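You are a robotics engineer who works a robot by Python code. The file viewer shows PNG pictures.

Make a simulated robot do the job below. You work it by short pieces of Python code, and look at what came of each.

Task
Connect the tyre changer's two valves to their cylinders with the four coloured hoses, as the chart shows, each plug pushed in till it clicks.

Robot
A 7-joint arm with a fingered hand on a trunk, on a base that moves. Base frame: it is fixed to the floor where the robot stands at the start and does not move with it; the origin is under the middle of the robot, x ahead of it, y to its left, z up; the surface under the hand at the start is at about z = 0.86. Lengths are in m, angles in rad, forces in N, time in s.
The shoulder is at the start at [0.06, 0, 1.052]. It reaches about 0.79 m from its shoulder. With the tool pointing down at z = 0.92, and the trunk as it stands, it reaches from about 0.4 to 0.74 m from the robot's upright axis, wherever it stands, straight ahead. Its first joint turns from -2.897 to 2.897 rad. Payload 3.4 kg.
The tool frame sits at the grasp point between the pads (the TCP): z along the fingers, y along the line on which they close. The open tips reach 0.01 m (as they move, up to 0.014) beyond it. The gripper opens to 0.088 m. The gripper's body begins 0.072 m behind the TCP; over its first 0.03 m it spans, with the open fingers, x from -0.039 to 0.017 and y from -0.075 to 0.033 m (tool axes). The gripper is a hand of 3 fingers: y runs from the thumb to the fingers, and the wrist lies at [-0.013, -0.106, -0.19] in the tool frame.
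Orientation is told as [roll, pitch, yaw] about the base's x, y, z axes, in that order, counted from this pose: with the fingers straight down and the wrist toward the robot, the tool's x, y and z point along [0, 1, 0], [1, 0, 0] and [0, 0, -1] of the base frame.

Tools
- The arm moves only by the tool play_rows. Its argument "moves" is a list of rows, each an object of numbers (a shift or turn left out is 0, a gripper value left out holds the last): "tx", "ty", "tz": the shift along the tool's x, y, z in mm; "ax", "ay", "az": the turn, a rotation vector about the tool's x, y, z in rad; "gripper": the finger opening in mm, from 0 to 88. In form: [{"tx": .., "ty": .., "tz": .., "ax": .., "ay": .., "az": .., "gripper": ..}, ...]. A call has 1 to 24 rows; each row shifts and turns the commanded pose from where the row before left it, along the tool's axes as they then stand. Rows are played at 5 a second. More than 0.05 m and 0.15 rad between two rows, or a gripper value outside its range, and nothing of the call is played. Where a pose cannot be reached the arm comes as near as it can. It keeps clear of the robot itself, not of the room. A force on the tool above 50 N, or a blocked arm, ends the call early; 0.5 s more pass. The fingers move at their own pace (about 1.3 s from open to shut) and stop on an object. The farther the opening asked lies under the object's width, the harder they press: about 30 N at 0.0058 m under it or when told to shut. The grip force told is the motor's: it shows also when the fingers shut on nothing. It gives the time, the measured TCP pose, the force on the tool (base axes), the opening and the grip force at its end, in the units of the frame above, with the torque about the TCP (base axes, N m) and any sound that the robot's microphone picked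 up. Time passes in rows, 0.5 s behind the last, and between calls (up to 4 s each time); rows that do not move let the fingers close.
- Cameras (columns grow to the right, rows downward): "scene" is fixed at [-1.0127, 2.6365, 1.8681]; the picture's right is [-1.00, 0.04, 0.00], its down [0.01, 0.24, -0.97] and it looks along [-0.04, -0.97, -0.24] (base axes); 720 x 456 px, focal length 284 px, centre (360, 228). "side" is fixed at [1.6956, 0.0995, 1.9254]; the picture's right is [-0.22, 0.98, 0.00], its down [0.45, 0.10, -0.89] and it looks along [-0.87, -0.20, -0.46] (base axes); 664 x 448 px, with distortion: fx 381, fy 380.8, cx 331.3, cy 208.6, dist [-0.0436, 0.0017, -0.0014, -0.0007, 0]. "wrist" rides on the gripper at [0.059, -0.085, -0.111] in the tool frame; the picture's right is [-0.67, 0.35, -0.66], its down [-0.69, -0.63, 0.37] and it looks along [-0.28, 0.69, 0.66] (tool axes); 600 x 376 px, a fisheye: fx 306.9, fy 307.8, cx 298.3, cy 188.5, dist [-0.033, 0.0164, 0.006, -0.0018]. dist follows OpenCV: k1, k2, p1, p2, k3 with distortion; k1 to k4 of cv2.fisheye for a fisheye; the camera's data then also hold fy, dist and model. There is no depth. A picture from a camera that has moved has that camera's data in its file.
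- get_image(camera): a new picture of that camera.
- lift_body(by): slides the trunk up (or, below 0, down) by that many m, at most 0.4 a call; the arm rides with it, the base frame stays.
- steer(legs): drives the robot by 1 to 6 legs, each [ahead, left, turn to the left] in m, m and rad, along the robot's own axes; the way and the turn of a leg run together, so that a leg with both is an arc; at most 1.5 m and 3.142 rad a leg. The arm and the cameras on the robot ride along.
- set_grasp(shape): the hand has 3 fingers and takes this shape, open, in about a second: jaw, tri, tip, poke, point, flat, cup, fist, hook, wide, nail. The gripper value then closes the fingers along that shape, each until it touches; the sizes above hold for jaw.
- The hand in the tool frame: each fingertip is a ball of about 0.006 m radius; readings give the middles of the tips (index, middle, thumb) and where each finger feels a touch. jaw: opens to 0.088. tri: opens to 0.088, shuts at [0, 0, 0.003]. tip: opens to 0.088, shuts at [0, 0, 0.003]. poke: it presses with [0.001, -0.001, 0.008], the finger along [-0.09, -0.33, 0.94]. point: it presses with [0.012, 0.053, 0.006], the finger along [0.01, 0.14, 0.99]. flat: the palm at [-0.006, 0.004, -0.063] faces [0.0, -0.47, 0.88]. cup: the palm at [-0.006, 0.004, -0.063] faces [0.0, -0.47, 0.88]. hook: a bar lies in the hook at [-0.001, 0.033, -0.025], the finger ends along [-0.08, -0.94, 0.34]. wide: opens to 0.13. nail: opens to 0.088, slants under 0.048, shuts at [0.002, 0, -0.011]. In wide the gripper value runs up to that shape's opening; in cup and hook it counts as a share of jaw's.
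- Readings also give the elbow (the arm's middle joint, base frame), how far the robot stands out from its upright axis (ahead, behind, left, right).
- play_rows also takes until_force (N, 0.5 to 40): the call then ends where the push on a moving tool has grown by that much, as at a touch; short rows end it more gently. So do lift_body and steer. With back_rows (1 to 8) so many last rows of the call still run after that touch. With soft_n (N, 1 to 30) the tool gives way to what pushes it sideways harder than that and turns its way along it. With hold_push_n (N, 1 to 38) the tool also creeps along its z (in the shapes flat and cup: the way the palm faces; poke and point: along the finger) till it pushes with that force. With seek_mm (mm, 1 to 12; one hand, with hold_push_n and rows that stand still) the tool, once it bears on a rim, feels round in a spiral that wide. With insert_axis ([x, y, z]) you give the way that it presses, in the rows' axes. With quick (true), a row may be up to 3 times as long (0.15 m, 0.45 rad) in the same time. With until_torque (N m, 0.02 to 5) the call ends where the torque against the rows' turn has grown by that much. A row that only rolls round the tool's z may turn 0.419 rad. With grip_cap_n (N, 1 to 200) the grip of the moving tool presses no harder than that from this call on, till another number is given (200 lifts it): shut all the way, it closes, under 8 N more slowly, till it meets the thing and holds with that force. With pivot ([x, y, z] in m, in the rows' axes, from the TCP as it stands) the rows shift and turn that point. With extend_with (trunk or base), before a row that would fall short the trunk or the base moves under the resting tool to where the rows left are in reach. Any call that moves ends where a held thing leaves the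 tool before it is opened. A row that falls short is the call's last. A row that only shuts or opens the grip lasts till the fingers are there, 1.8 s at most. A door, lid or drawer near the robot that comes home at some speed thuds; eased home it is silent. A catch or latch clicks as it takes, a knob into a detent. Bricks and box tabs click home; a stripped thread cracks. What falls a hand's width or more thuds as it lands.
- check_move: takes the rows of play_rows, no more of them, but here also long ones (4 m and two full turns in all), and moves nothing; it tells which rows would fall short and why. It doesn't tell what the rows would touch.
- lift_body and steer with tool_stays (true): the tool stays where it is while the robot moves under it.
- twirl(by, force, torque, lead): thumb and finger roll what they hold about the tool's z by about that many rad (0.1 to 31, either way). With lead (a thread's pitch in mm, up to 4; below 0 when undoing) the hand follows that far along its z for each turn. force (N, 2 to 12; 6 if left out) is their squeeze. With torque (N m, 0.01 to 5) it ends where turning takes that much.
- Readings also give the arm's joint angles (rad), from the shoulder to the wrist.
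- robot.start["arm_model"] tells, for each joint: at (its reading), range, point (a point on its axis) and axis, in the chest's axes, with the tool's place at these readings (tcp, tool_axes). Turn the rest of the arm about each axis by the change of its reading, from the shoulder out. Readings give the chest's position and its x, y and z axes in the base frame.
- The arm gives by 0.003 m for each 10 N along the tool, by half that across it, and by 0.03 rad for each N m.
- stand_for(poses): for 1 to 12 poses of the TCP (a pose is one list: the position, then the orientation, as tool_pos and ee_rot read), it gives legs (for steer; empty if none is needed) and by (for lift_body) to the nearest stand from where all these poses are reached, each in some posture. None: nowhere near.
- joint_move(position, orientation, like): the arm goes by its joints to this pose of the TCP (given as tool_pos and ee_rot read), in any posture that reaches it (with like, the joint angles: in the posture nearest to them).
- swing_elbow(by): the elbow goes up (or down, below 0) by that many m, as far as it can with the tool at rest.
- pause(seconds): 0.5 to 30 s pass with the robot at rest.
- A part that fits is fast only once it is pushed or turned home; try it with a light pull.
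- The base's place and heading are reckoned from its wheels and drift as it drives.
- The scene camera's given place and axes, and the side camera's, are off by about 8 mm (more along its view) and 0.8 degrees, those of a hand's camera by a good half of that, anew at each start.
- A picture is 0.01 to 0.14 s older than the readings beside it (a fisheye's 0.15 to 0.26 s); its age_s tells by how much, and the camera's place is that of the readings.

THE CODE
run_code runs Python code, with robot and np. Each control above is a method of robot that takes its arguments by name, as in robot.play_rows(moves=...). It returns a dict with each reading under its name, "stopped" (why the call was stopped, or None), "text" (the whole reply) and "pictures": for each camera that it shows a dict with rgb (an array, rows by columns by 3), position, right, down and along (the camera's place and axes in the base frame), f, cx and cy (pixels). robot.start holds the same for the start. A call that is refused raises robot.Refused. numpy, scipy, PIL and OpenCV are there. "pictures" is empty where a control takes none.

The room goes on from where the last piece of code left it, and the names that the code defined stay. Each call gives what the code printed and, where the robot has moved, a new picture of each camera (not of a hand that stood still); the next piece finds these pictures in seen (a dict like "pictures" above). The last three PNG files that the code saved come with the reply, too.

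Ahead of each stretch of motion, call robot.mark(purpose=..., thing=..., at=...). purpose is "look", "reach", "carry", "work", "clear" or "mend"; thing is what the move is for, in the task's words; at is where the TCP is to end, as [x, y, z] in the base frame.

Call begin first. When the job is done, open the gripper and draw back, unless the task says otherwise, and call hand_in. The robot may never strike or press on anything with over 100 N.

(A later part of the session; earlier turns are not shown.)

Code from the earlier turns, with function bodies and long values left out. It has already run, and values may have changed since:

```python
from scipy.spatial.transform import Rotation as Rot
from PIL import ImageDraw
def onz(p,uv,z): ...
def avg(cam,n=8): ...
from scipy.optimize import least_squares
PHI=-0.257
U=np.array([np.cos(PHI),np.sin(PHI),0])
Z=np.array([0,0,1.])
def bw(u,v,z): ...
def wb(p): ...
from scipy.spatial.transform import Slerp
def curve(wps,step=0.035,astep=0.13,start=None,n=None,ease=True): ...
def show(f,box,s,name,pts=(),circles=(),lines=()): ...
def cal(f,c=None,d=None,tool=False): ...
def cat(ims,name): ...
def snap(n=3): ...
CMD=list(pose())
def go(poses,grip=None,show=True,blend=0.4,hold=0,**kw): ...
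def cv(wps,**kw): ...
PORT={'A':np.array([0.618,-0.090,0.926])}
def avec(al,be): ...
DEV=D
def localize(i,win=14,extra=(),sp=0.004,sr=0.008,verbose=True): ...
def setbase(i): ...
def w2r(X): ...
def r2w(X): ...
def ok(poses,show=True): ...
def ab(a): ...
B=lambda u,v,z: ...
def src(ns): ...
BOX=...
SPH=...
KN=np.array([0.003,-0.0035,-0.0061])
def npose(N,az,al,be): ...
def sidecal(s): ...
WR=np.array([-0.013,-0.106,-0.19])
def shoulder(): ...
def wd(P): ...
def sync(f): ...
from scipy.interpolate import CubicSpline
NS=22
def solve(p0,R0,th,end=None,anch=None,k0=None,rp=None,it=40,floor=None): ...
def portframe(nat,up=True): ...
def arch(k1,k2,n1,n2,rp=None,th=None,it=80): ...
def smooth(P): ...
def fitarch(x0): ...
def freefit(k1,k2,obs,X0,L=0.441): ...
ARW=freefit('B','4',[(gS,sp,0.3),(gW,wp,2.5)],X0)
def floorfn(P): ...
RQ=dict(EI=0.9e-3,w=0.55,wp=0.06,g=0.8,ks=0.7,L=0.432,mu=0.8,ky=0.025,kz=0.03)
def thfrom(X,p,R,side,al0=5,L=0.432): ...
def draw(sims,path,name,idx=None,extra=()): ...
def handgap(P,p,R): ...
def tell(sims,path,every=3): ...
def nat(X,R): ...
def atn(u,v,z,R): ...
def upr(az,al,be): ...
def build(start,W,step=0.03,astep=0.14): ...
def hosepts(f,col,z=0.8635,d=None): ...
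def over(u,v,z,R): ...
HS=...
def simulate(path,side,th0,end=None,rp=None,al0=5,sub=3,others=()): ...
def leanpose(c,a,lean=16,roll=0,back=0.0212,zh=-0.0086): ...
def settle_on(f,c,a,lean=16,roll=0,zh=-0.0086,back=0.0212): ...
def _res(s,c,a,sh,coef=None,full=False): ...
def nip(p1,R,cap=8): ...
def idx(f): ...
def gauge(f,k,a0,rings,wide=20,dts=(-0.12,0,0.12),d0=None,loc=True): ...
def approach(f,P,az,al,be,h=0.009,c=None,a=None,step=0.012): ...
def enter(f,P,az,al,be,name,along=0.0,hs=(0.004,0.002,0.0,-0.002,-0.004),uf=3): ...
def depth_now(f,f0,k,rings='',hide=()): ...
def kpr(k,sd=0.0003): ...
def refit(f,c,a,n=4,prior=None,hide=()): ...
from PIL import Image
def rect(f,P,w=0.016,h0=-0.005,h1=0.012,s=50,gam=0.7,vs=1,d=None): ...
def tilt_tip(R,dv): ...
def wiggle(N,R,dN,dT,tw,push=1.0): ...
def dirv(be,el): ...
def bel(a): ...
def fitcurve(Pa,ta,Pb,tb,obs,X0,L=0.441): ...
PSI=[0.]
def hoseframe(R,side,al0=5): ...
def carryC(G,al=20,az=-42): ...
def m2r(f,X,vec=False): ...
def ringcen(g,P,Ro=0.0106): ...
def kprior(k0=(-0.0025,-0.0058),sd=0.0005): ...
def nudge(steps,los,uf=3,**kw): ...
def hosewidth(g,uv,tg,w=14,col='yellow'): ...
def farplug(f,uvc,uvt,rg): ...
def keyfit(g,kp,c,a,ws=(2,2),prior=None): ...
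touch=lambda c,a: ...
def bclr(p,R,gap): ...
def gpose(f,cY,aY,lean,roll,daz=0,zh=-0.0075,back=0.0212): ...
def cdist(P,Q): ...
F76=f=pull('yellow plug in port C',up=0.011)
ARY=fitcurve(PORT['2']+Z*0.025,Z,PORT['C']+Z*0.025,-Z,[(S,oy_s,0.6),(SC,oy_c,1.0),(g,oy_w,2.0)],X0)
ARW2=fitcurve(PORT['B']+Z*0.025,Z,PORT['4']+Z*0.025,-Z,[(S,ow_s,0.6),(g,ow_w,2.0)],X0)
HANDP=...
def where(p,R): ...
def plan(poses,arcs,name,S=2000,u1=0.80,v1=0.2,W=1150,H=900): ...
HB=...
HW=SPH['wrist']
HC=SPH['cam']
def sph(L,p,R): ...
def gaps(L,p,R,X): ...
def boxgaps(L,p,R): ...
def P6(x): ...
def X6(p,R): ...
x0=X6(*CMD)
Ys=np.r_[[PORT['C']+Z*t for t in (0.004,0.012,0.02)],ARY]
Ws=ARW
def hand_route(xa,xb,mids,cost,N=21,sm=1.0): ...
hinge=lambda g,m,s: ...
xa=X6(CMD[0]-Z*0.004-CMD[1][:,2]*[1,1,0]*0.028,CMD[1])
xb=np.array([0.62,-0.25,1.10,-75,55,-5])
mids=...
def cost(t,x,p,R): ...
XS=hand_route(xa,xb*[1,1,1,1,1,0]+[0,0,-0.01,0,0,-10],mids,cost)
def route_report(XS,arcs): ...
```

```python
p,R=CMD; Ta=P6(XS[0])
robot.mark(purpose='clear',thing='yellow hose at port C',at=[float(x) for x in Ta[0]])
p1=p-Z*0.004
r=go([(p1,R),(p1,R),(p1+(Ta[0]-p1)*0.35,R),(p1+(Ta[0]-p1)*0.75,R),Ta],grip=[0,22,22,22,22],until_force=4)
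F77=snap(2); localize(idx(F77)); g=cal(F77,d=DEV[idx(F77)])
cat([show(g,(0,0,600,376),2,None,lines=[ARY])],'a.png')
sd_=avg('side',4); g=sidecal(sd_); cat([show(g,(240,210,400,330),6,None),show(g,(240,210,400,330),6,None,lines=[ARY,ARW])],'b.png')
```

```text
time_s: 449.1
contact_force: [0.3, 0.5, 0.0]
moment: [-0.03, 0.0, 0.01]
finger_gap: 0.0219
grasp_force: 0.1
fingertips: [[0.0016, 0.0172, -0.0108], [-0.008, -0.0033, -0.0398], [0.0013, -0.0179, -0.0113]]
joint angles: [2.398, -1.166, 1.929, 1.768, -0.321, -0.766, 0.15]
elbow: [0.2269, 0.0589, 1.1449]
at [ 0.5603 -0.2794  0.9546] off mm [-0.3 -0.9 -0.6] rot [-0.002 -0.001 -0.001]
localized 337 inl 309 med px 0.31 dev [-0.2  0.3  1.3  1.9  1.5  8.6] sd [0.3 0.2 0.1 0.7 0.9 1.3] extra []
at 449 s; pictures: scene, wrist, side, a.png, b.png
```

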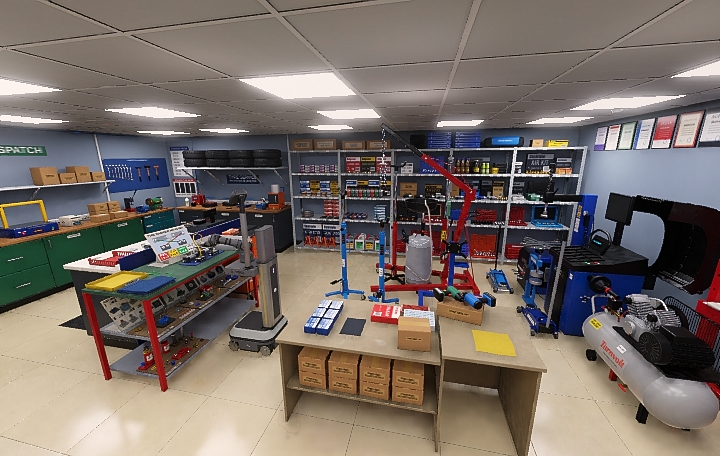

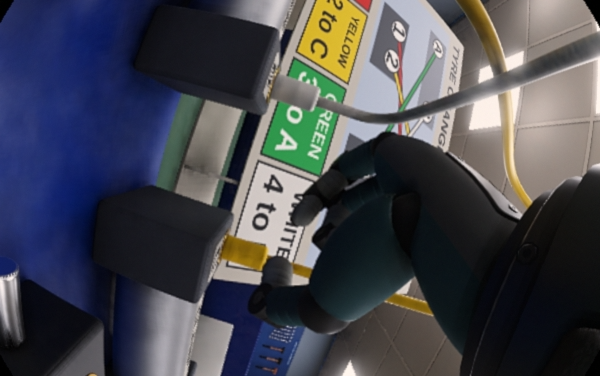

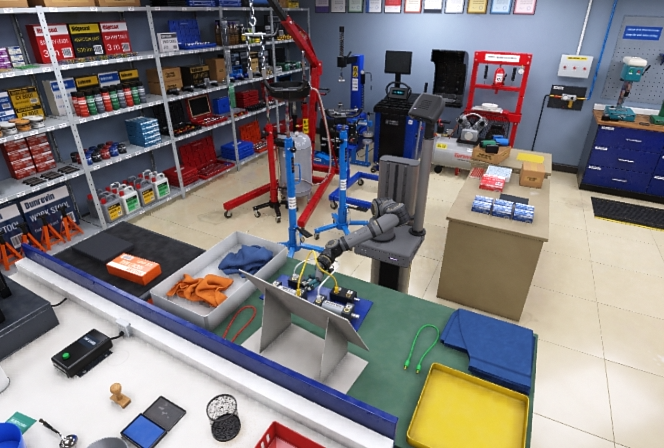

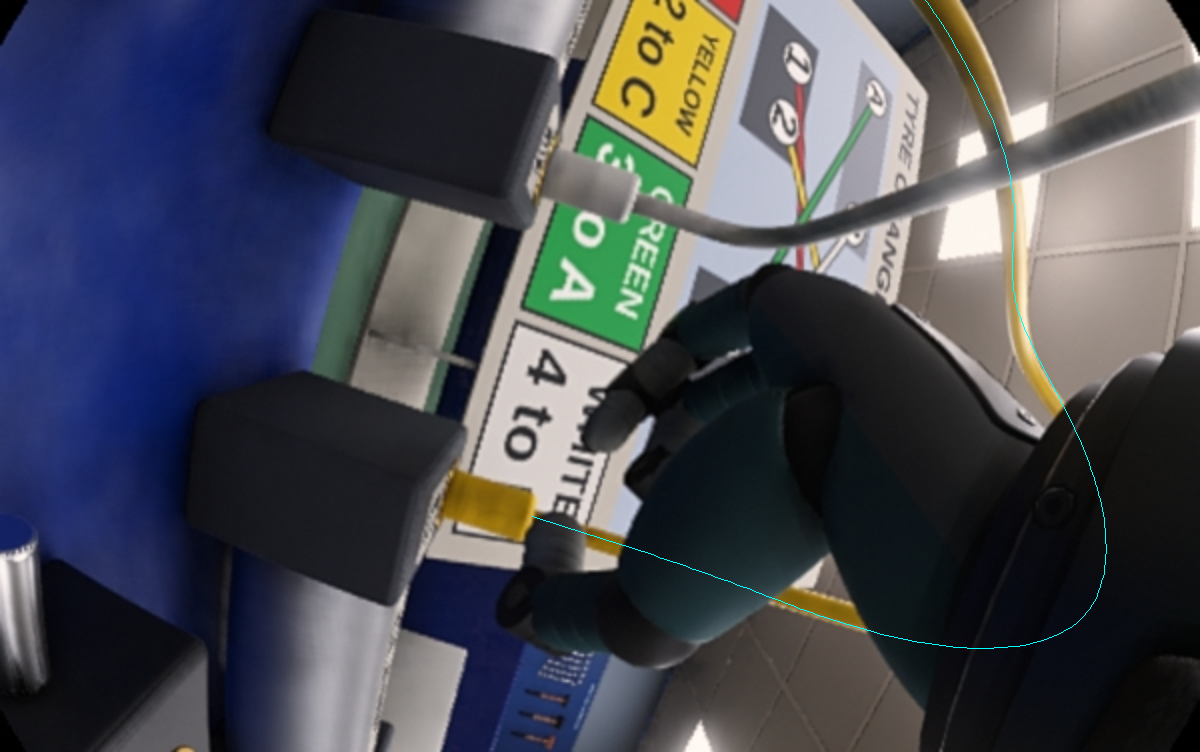

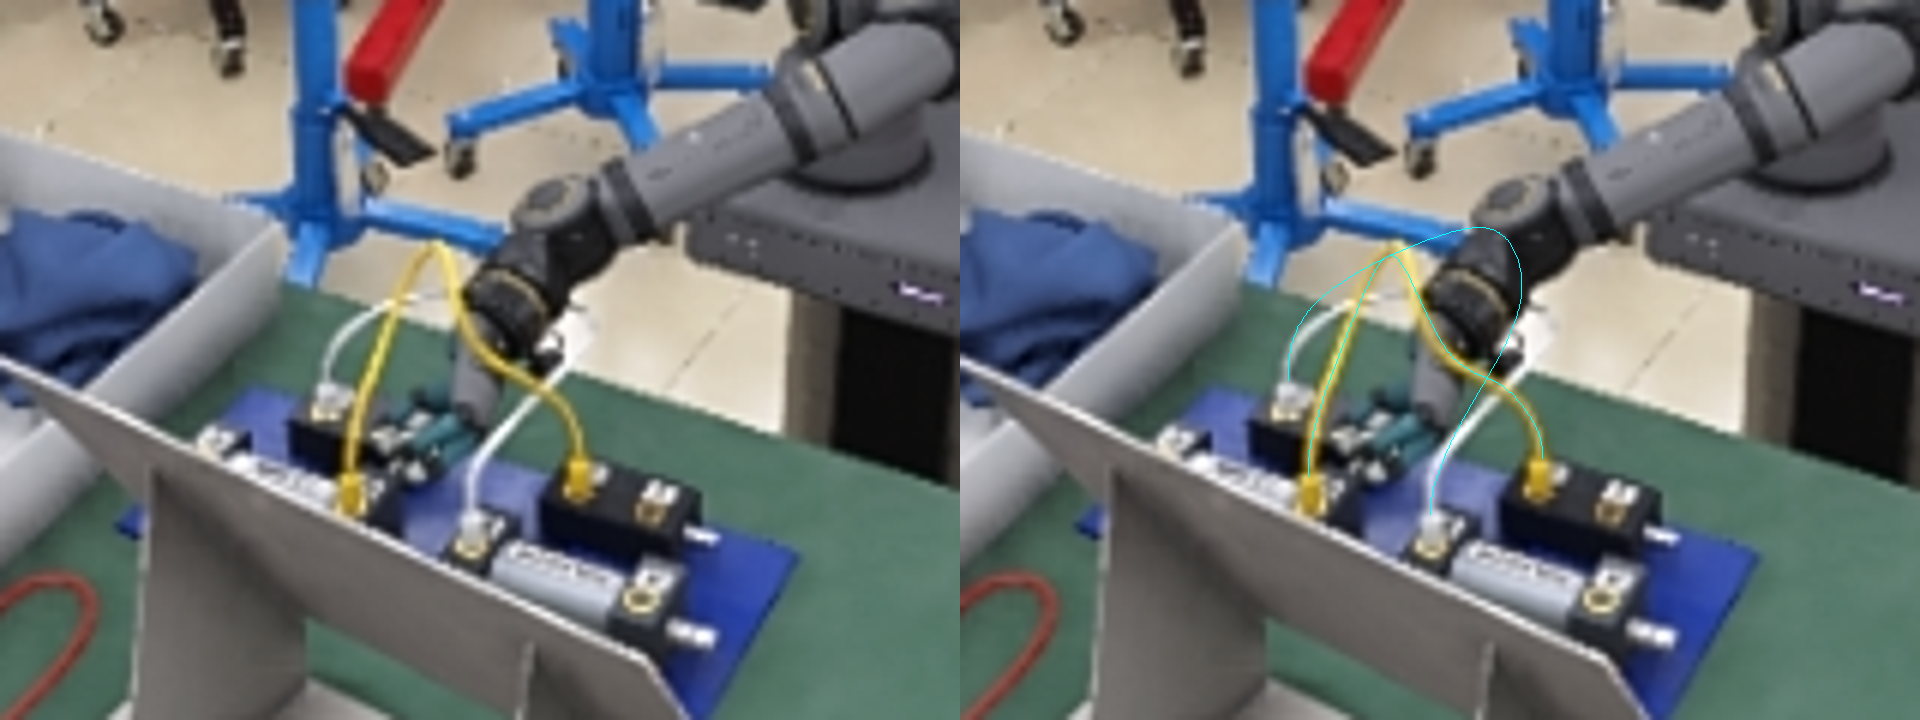

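```python
sync(F77)
PP=cv([P6(XS[i]) for i in (2,4,6,8)],step=0.016,astep=0.09); print(len(PP),ok(PP))
robot.mark(purpose='clear',thing='yellow hose at port C',at=[float(x) for x in PP[-1][0]])
r=go(PP,grip=8,until_force=4)
F78=snap(2); localize(idx(F78)); g=cal(F78,d=DEV[idx(F78)])
cat([show(g,(0,0,600,376),2,None,lines=[ARY])],'a.png')
sd_=avg('side',4); g=sidecal(sd_); cat([show(g,(240,210,400,330),6,None),show(g,(240,210,400,330),6,None,lines=[ARY,ARW])],'b.png')
```

```text
9 True
time_s: 454.4
contact_force: [0.1, -0.1, 0.1]
moment: [0.03, 0.01, -0.01]
finger_gap: 0.008
grasp_force: 0.2
fingertips: [[0.0026, 0.0097, -0.0094], [-0.0085, -0.0028, -0.0394], [0.0019, -0.0106, -0.0121]]
joint angles: [2.389, -1.386, 1.822, 1.63, 0.604, -0.11, -0.398]
elbow: [0.2379, 0.0656, 1.0909]
at [ 0.4987 -0.3754  0.956 ] off mm [0.9 1.  1.4] rot [-0.002 -0.003  0.005]
localized 30 inl 30 med px 0.18 dev [-0.8  2.  -0.2 -1.1  0.4 10.3] sd [0.8 1.  0.3 1.7 1.6 4.1] extra []
at 454 s; pictures: scene, wrist, side, a.png, b.png
```

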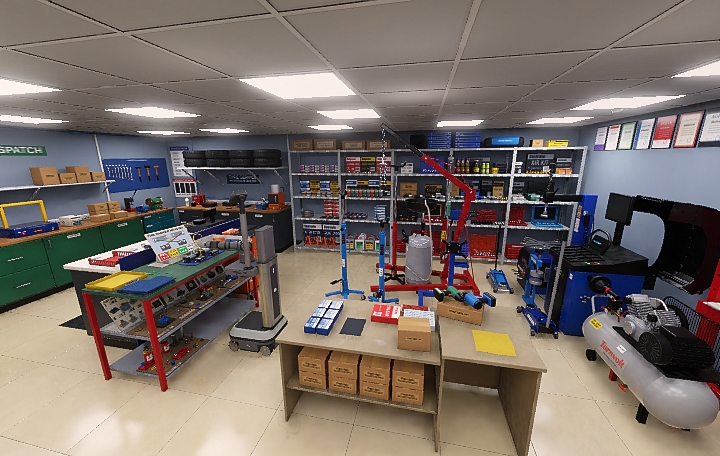

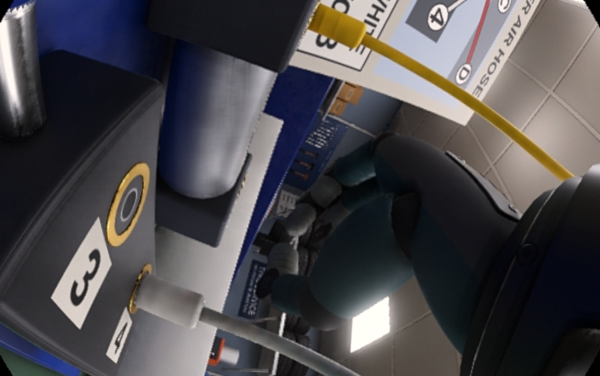

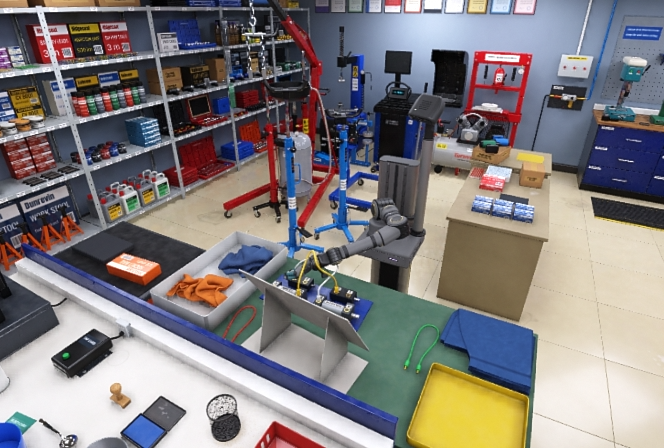

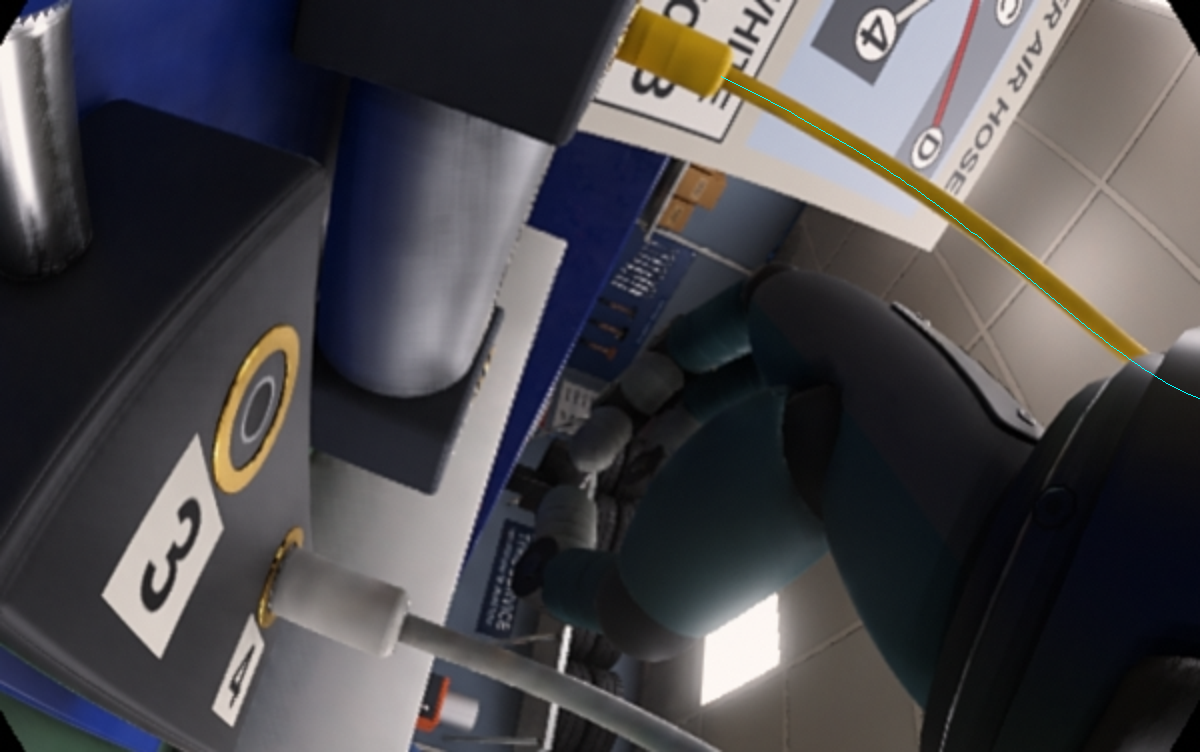

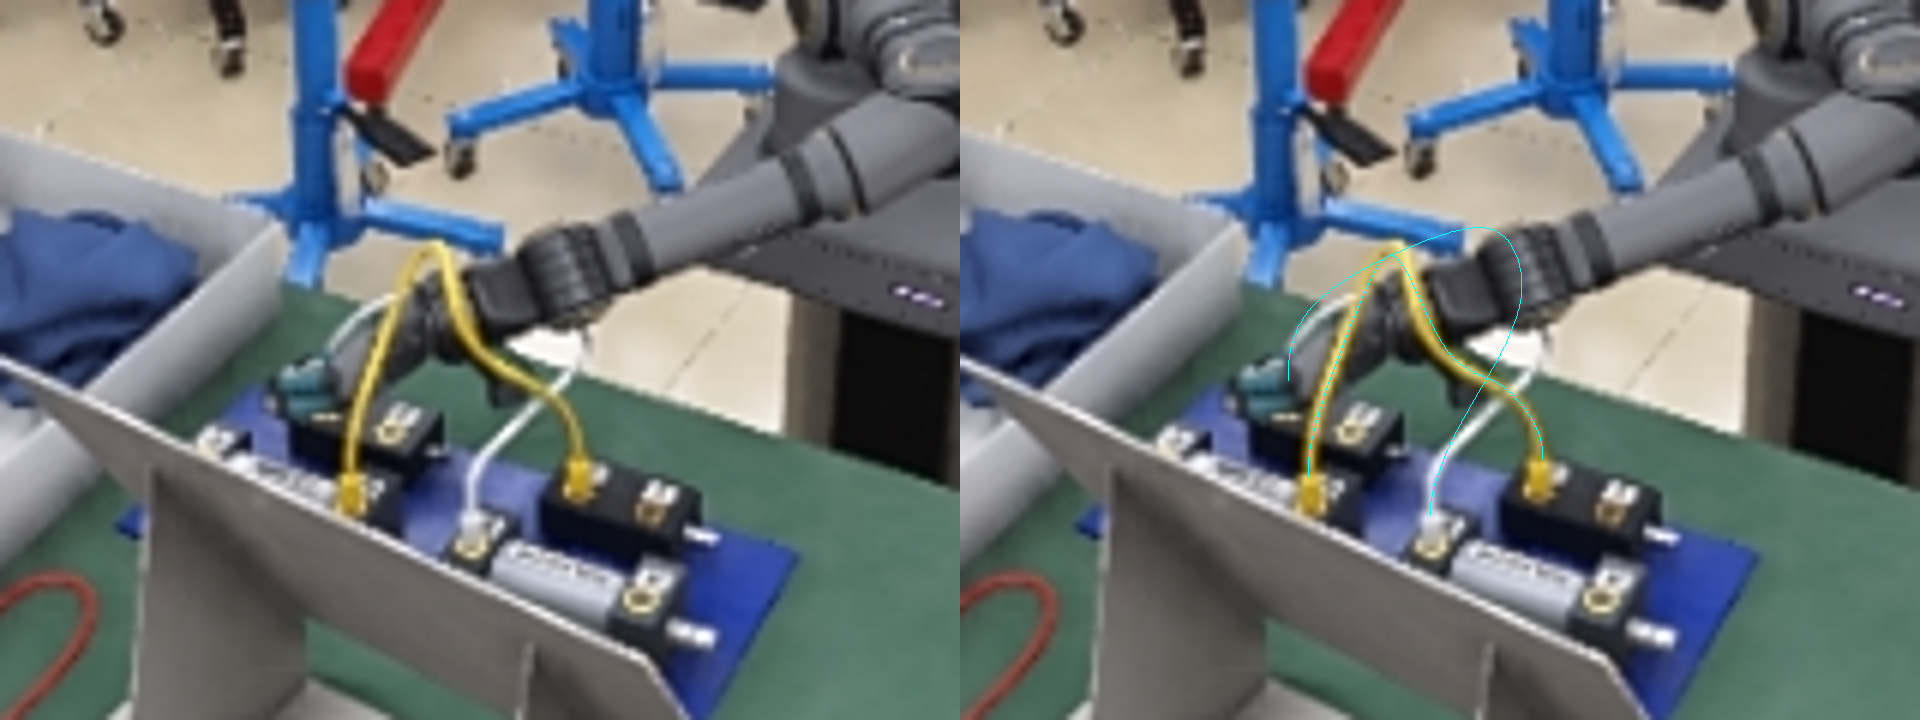

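```python
sync(F78)
PP=cv([P6(XS[i]+[0.003,0,0,0,0,0]) for i in (10,12,14,16)],step=0.018,astep=0.1); print(len(PP),ok(PP))
robot.mark(purpose='clear',thing='yellow hose at port C',at=[float(x) for x in PP[-1][0]])
r=go(PP,until_force=2.5)
F79=snap(2); localize(idx(F79)); g=cal(F79,d=DEV[idx(F79)])
cat([show(g,(0,0,600,376),2,None,lines=[ARY,ARW])],'a.png')
sd_=avg('side',4); g=sidecal(sd_); cat([show(g,(240,200,400,320),6,None),show(g,(240,200,400,320),6,None,lines=[ARY,ARW])],'b.png')
```

```text
7 True
time_s: 459.1
contact_force: [0.0, -0.3, -0.7]
moment: [0.02, -0.01, -0.02]
finger_gap: 0.008
grasp_force: 0.2
fingertips: [[0.0026, 0.0097, -0.0094], [-0.0085, -0.0028, -0.0394], [0.0019, -0.0106, -0.0121]]
joint angles: [2.824, -1.007, 2.051, 1.131, 0.613, 0.386, -0.539]
elbow: [0.2238, -0.0437, 1.1767]
at [ 0.5271 -0.4226  1.0321] off mm [-1.3 -1.7  0.3] rot [ 0.001 -0.001 -0.007]
too few landmarks
at 459 s; pictures: scene, wrist, side, a.png, b.png
```

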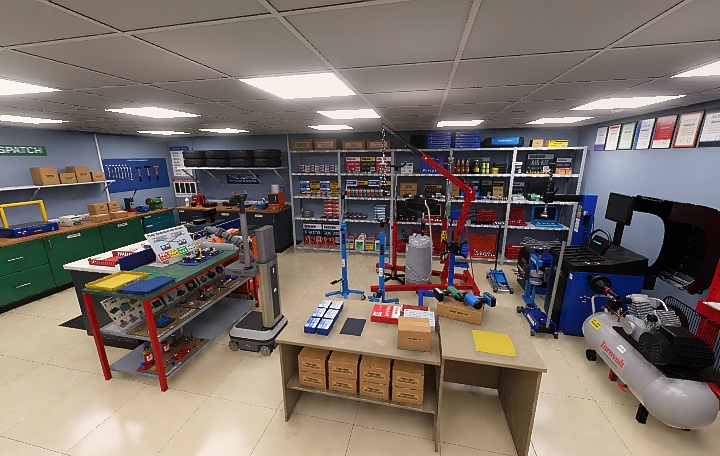

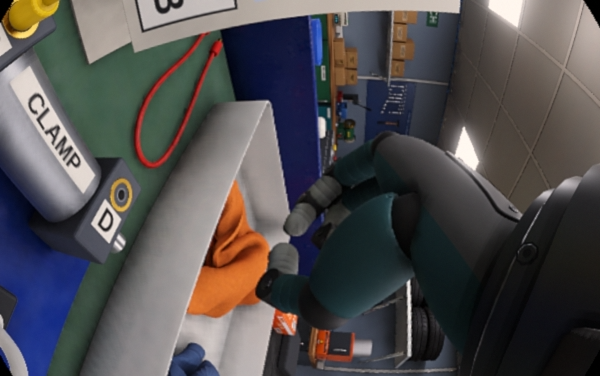

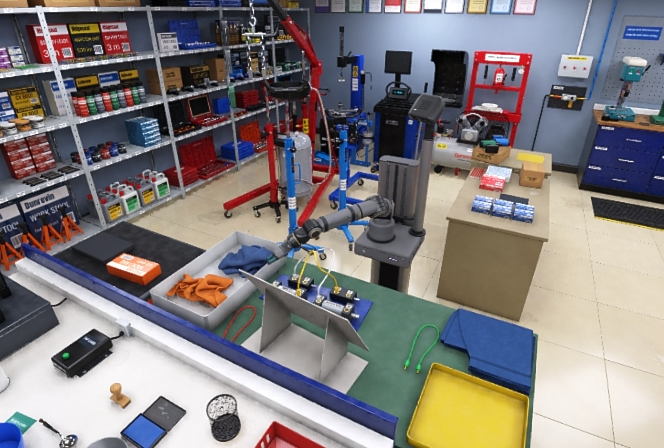

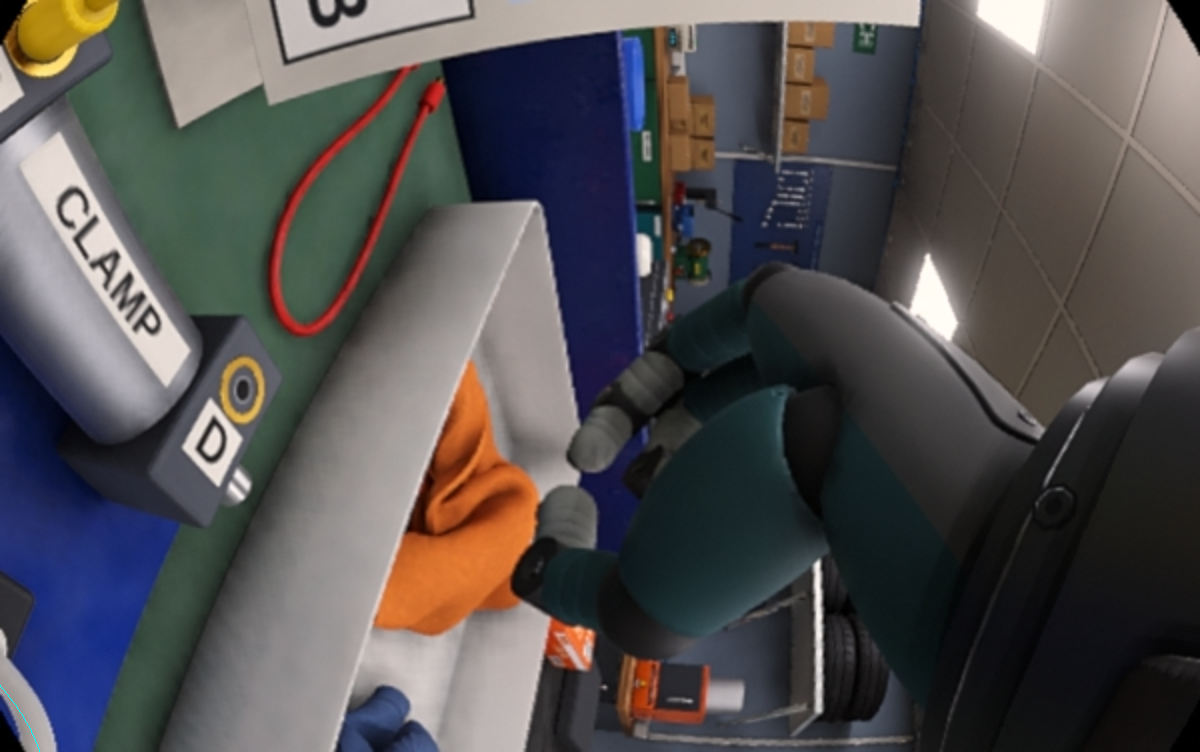

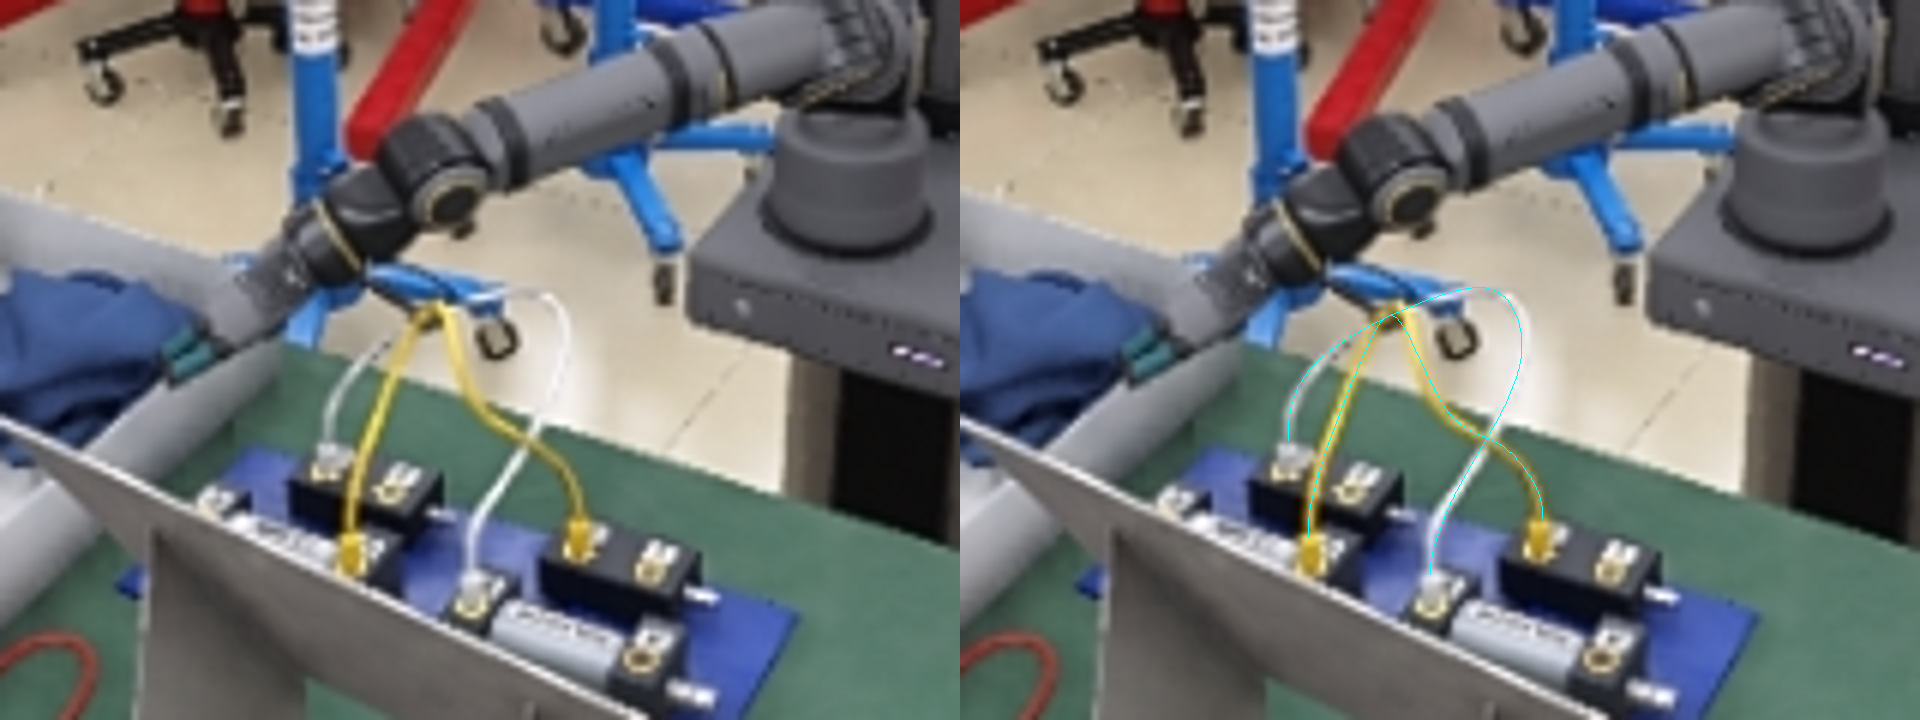

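```python
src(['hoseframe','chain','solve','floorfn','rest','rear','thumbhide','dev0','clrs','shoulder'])
print(RQ,PSI,NS,HS)
g=sidecal(sd_); cat([show(g,(380,300,480,390),9,None,pts=[bw(0.70,0.337,0.8675),bw(0.70,0.378,0.8675),bw(0.485,0.365,0.8635)])],'a.png')
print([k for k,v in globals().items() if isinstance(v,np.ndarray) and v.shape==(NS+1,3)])
```

```text
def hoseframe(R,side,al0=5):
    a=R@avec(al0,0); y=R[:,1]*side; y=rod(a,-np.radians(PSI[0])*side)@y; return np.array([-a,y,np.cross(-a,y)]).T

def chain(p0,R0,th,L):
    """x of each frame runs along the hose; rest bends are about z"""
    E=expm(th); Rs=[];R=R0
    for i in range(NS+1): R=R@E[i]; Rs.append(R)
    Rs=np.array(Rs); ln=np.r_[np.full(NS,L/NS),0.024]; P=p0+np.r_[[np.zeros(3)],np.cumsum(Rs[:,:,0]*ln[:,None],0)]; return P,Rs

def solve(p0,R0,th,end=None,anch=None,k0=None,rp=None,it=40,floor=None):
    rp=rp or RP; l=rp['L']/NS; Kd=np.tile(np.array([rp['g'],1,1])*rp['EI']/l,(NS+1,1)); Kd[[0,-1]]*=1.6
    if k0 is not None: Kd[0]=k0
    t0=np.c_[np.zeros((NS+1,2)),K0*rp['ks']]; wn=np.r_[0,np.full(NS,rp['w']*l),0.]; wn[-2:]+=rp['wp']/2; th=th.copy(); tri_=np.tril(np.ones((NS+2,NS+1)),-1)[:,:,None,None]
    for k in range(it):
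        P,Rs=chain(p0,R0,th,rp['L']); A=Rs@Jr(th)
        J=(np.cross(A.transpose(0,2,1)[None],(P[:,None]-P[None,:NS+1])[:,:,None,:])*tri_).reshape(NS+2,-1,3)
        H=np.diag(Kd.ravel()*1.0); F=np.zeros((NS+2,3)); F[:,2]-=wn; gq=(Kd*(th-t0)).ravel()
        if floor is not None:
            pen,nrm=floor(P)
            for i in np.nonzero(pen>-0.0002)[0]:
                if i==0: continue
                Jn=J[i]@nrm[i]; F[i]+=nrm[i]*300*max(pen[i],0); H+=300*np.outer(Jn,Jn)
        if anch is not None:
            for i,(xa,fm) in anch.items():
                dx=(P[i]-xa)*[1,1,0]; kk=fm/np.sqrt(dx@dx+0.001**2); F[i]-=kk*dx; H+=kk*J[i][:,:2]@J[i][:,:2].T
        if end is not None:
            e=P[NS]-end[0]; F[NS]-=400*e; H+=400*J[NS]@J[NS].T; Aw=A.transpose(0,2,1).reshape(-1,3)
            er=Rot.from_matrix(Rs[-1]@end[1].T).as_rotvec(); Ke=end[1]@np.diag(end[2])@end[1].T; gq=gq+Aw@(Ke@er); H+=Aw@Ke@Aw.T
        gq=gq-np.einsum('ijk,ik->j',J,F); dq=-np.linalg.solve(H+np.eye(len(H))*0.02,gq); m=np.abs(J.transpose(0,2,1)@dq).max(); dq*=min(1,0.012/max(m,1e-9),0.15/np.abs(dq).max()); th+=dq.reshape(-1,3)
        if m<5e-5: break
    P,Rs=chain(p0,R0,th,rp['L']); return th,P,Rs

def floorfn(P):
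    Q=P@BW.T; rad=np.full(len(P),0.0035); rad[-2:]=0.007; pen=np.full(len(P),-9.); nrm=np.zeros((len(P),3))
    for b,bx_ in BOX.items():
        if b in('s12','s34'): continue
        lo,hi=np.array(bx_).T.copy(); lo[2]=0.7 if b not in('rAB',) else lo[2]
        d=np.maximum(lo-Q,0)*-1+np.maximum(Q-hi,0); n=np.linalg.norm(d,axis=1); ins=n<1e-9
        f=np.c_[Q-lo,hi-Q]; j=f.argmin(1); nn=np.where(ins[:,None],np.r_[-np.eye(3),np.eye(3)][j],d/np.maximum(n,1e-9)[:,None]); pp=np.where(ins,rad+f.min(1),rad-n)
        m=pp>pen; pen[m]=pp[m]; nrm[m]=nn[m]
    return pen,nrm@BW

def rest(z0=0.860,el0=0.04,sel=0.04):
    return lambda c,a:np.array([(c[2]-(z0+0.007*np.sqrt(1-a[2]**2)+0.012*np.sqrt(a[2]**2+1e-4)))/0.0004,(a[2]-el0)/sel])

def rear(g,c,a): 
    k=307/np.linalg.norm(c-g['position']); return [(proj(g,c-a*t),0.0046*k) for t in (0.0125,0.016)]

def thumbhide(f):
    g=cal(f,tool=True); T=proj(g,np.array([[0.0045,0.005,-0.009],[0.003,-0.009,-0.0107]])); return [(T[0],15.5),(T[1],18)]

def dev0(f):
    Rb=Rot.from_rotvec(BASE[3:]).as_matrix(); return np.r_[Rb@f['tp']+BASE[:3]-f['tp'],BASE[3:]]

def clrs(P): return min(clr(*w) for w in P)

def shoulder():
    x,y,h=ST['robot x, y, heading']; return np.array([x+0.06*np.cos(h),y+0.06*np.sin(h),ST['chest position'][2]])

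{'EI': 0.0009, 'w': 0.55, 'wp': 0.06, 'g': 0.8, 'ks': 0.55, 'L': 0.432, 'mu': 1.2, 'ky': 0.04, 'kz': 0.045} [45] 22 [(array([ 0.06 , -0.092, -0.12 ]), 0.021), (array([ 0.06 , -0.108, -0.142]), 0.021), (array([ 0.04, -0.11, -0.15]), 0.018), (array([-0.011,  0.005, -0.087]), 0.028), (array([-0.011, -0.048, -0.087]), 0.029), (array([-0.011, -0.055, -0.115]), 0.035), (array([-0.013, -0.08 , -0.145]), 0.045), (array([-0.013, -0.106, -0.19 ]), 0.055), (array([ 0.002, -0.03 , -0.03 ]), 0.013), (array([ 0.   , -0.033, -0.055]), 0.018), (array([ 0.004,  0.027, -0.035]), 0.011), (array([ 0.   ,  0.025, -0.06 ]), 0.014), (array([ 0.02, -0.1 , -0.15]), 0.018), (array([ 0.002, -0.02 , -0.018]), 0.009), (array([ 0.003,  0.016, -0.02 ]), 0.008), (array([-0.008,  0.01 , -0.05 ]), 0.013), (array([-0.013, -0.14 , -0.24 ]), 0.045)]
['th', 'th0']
at 459 s; pictures: a.png
```

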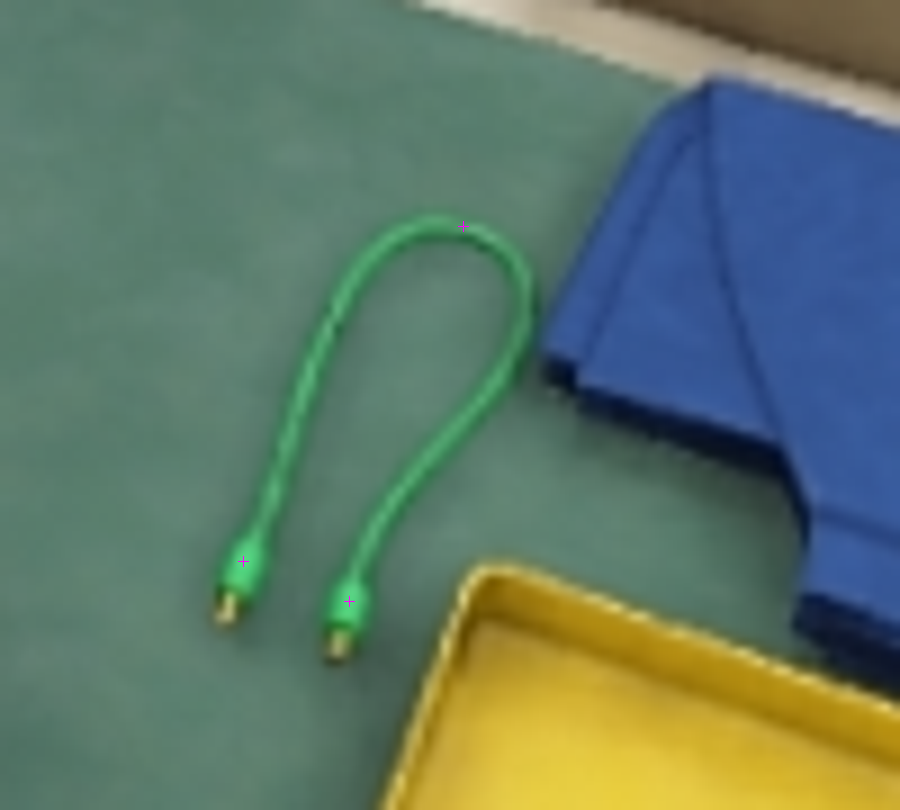

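```python
g=sidecal(sd_)
px=np.array([(258,535),(280,470),(305,390),(335,310),(380,245),(440,222),(500,250),(527,310),(505,380),(450,440),(395,505),(358,575)])/9.-0.5+np.array([380,300])+0.05
XG=np.array([onz(g,q,0.8635) for q in px]); print(np.round([wb(x) for x in XG],3)[:,:2].tolist())
cG=onz(g,np.array([245,565])/9.-0.45+[380,300],0.8675); tG=onz(g,np.array([225,622])/9.-0.45+[380,300],0.8675); aG=(tG-cG)/np.linalg.norm(tG-cG); print(wb(cG),bel(aG))
cG2=onz(g,np.array([349,602])/9.-0.45+[380,300],0.8675)
PSI[0]=0
G=leanpose(w2r(cG),aG,14,0,zh=-0.007)
X0=np.r_[[r2w(G[0]+G[1]@KN)],XG[1:],[cG2-U*0.012]]
thG=thfrom(X0,G[0],G[1],-1,al0=14)
c0,a0=KN+avec(14,0)*0.021,avec(14,0)
def toA(az,mids,al=22,be=-6):
    T=npose(w2r(PORT['A'])+Z*0.08,az,al,be); E=npose(w2r(PORT['A'])+Z*0.033,az,al,be)
    return [G]+curve([(G[0]+Z*0.03,G[1])]+[(lambda R:(B(*n)-R@KN,R))(Slerp([0,1],Rot.from_matrix([G[1],T[1]]))(t).as_matrix()) for n,t in mids]+[T,E],start=G,step=0.03)
for az in (-90,-115,-70):
    P=toA(az,[((0.66,0.29,0.97),0.3),((0.63,0.19,1.02),0.75)]); S_=simulate(P,-1,thG,al0=14); print(az,len(P)); tell(S_,P); draw(S_,P,'s%d.png'%-az,extra=[ARY,ARW])
```

```text
[[0.682, 0.337], [0.647, 0.335], [0.603, 0.332], [0.556, 0.33], [0.511, 0.336], [0.487, 0.355], [0.491, 0.382], [0.52, 0.401], [0.562, 0.402], [0.602, 0.391], [0.644, 0.38], [0.683, 0.377]]
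[0.70137407 0.33787843 0.8675    ] [3.1 0. ]
-90 20
0:(12,-2|9t) 3:(4,1|46t) 6:(-0,13|41t) 9:(-4,19|40t) 12:(-4,28|33t) 15:(17,33|16t) 18:(28,26|11b) 19:(27,26|13b)
free plug [0.642 0.325 0.867] bearing 51 el 0
-115 19
0:(12,-2|9t) 3:(4,1|47t) 6:(-2,12|43t) 9:(-7,18|42t) 12:(-2,29|31t) 15:(19,32|16t) 18:(20,28|17t)
free plug [0.659 0.348 0.867] bearing 51 el 0
-70 22
0:(12,-2|9t) 3:(5,1|46t) 6:(2,13|40t) 9:(-1,19|38t) 12:(-3,25|34t) 15:(5,33|24t) 18:(30,29|9t) 21:(31,24|2b)
free plug [0.63  0.301 0.867] bearing 52 el 1
at 459 s; pictures: s90.png, s115.png, s70.png
```

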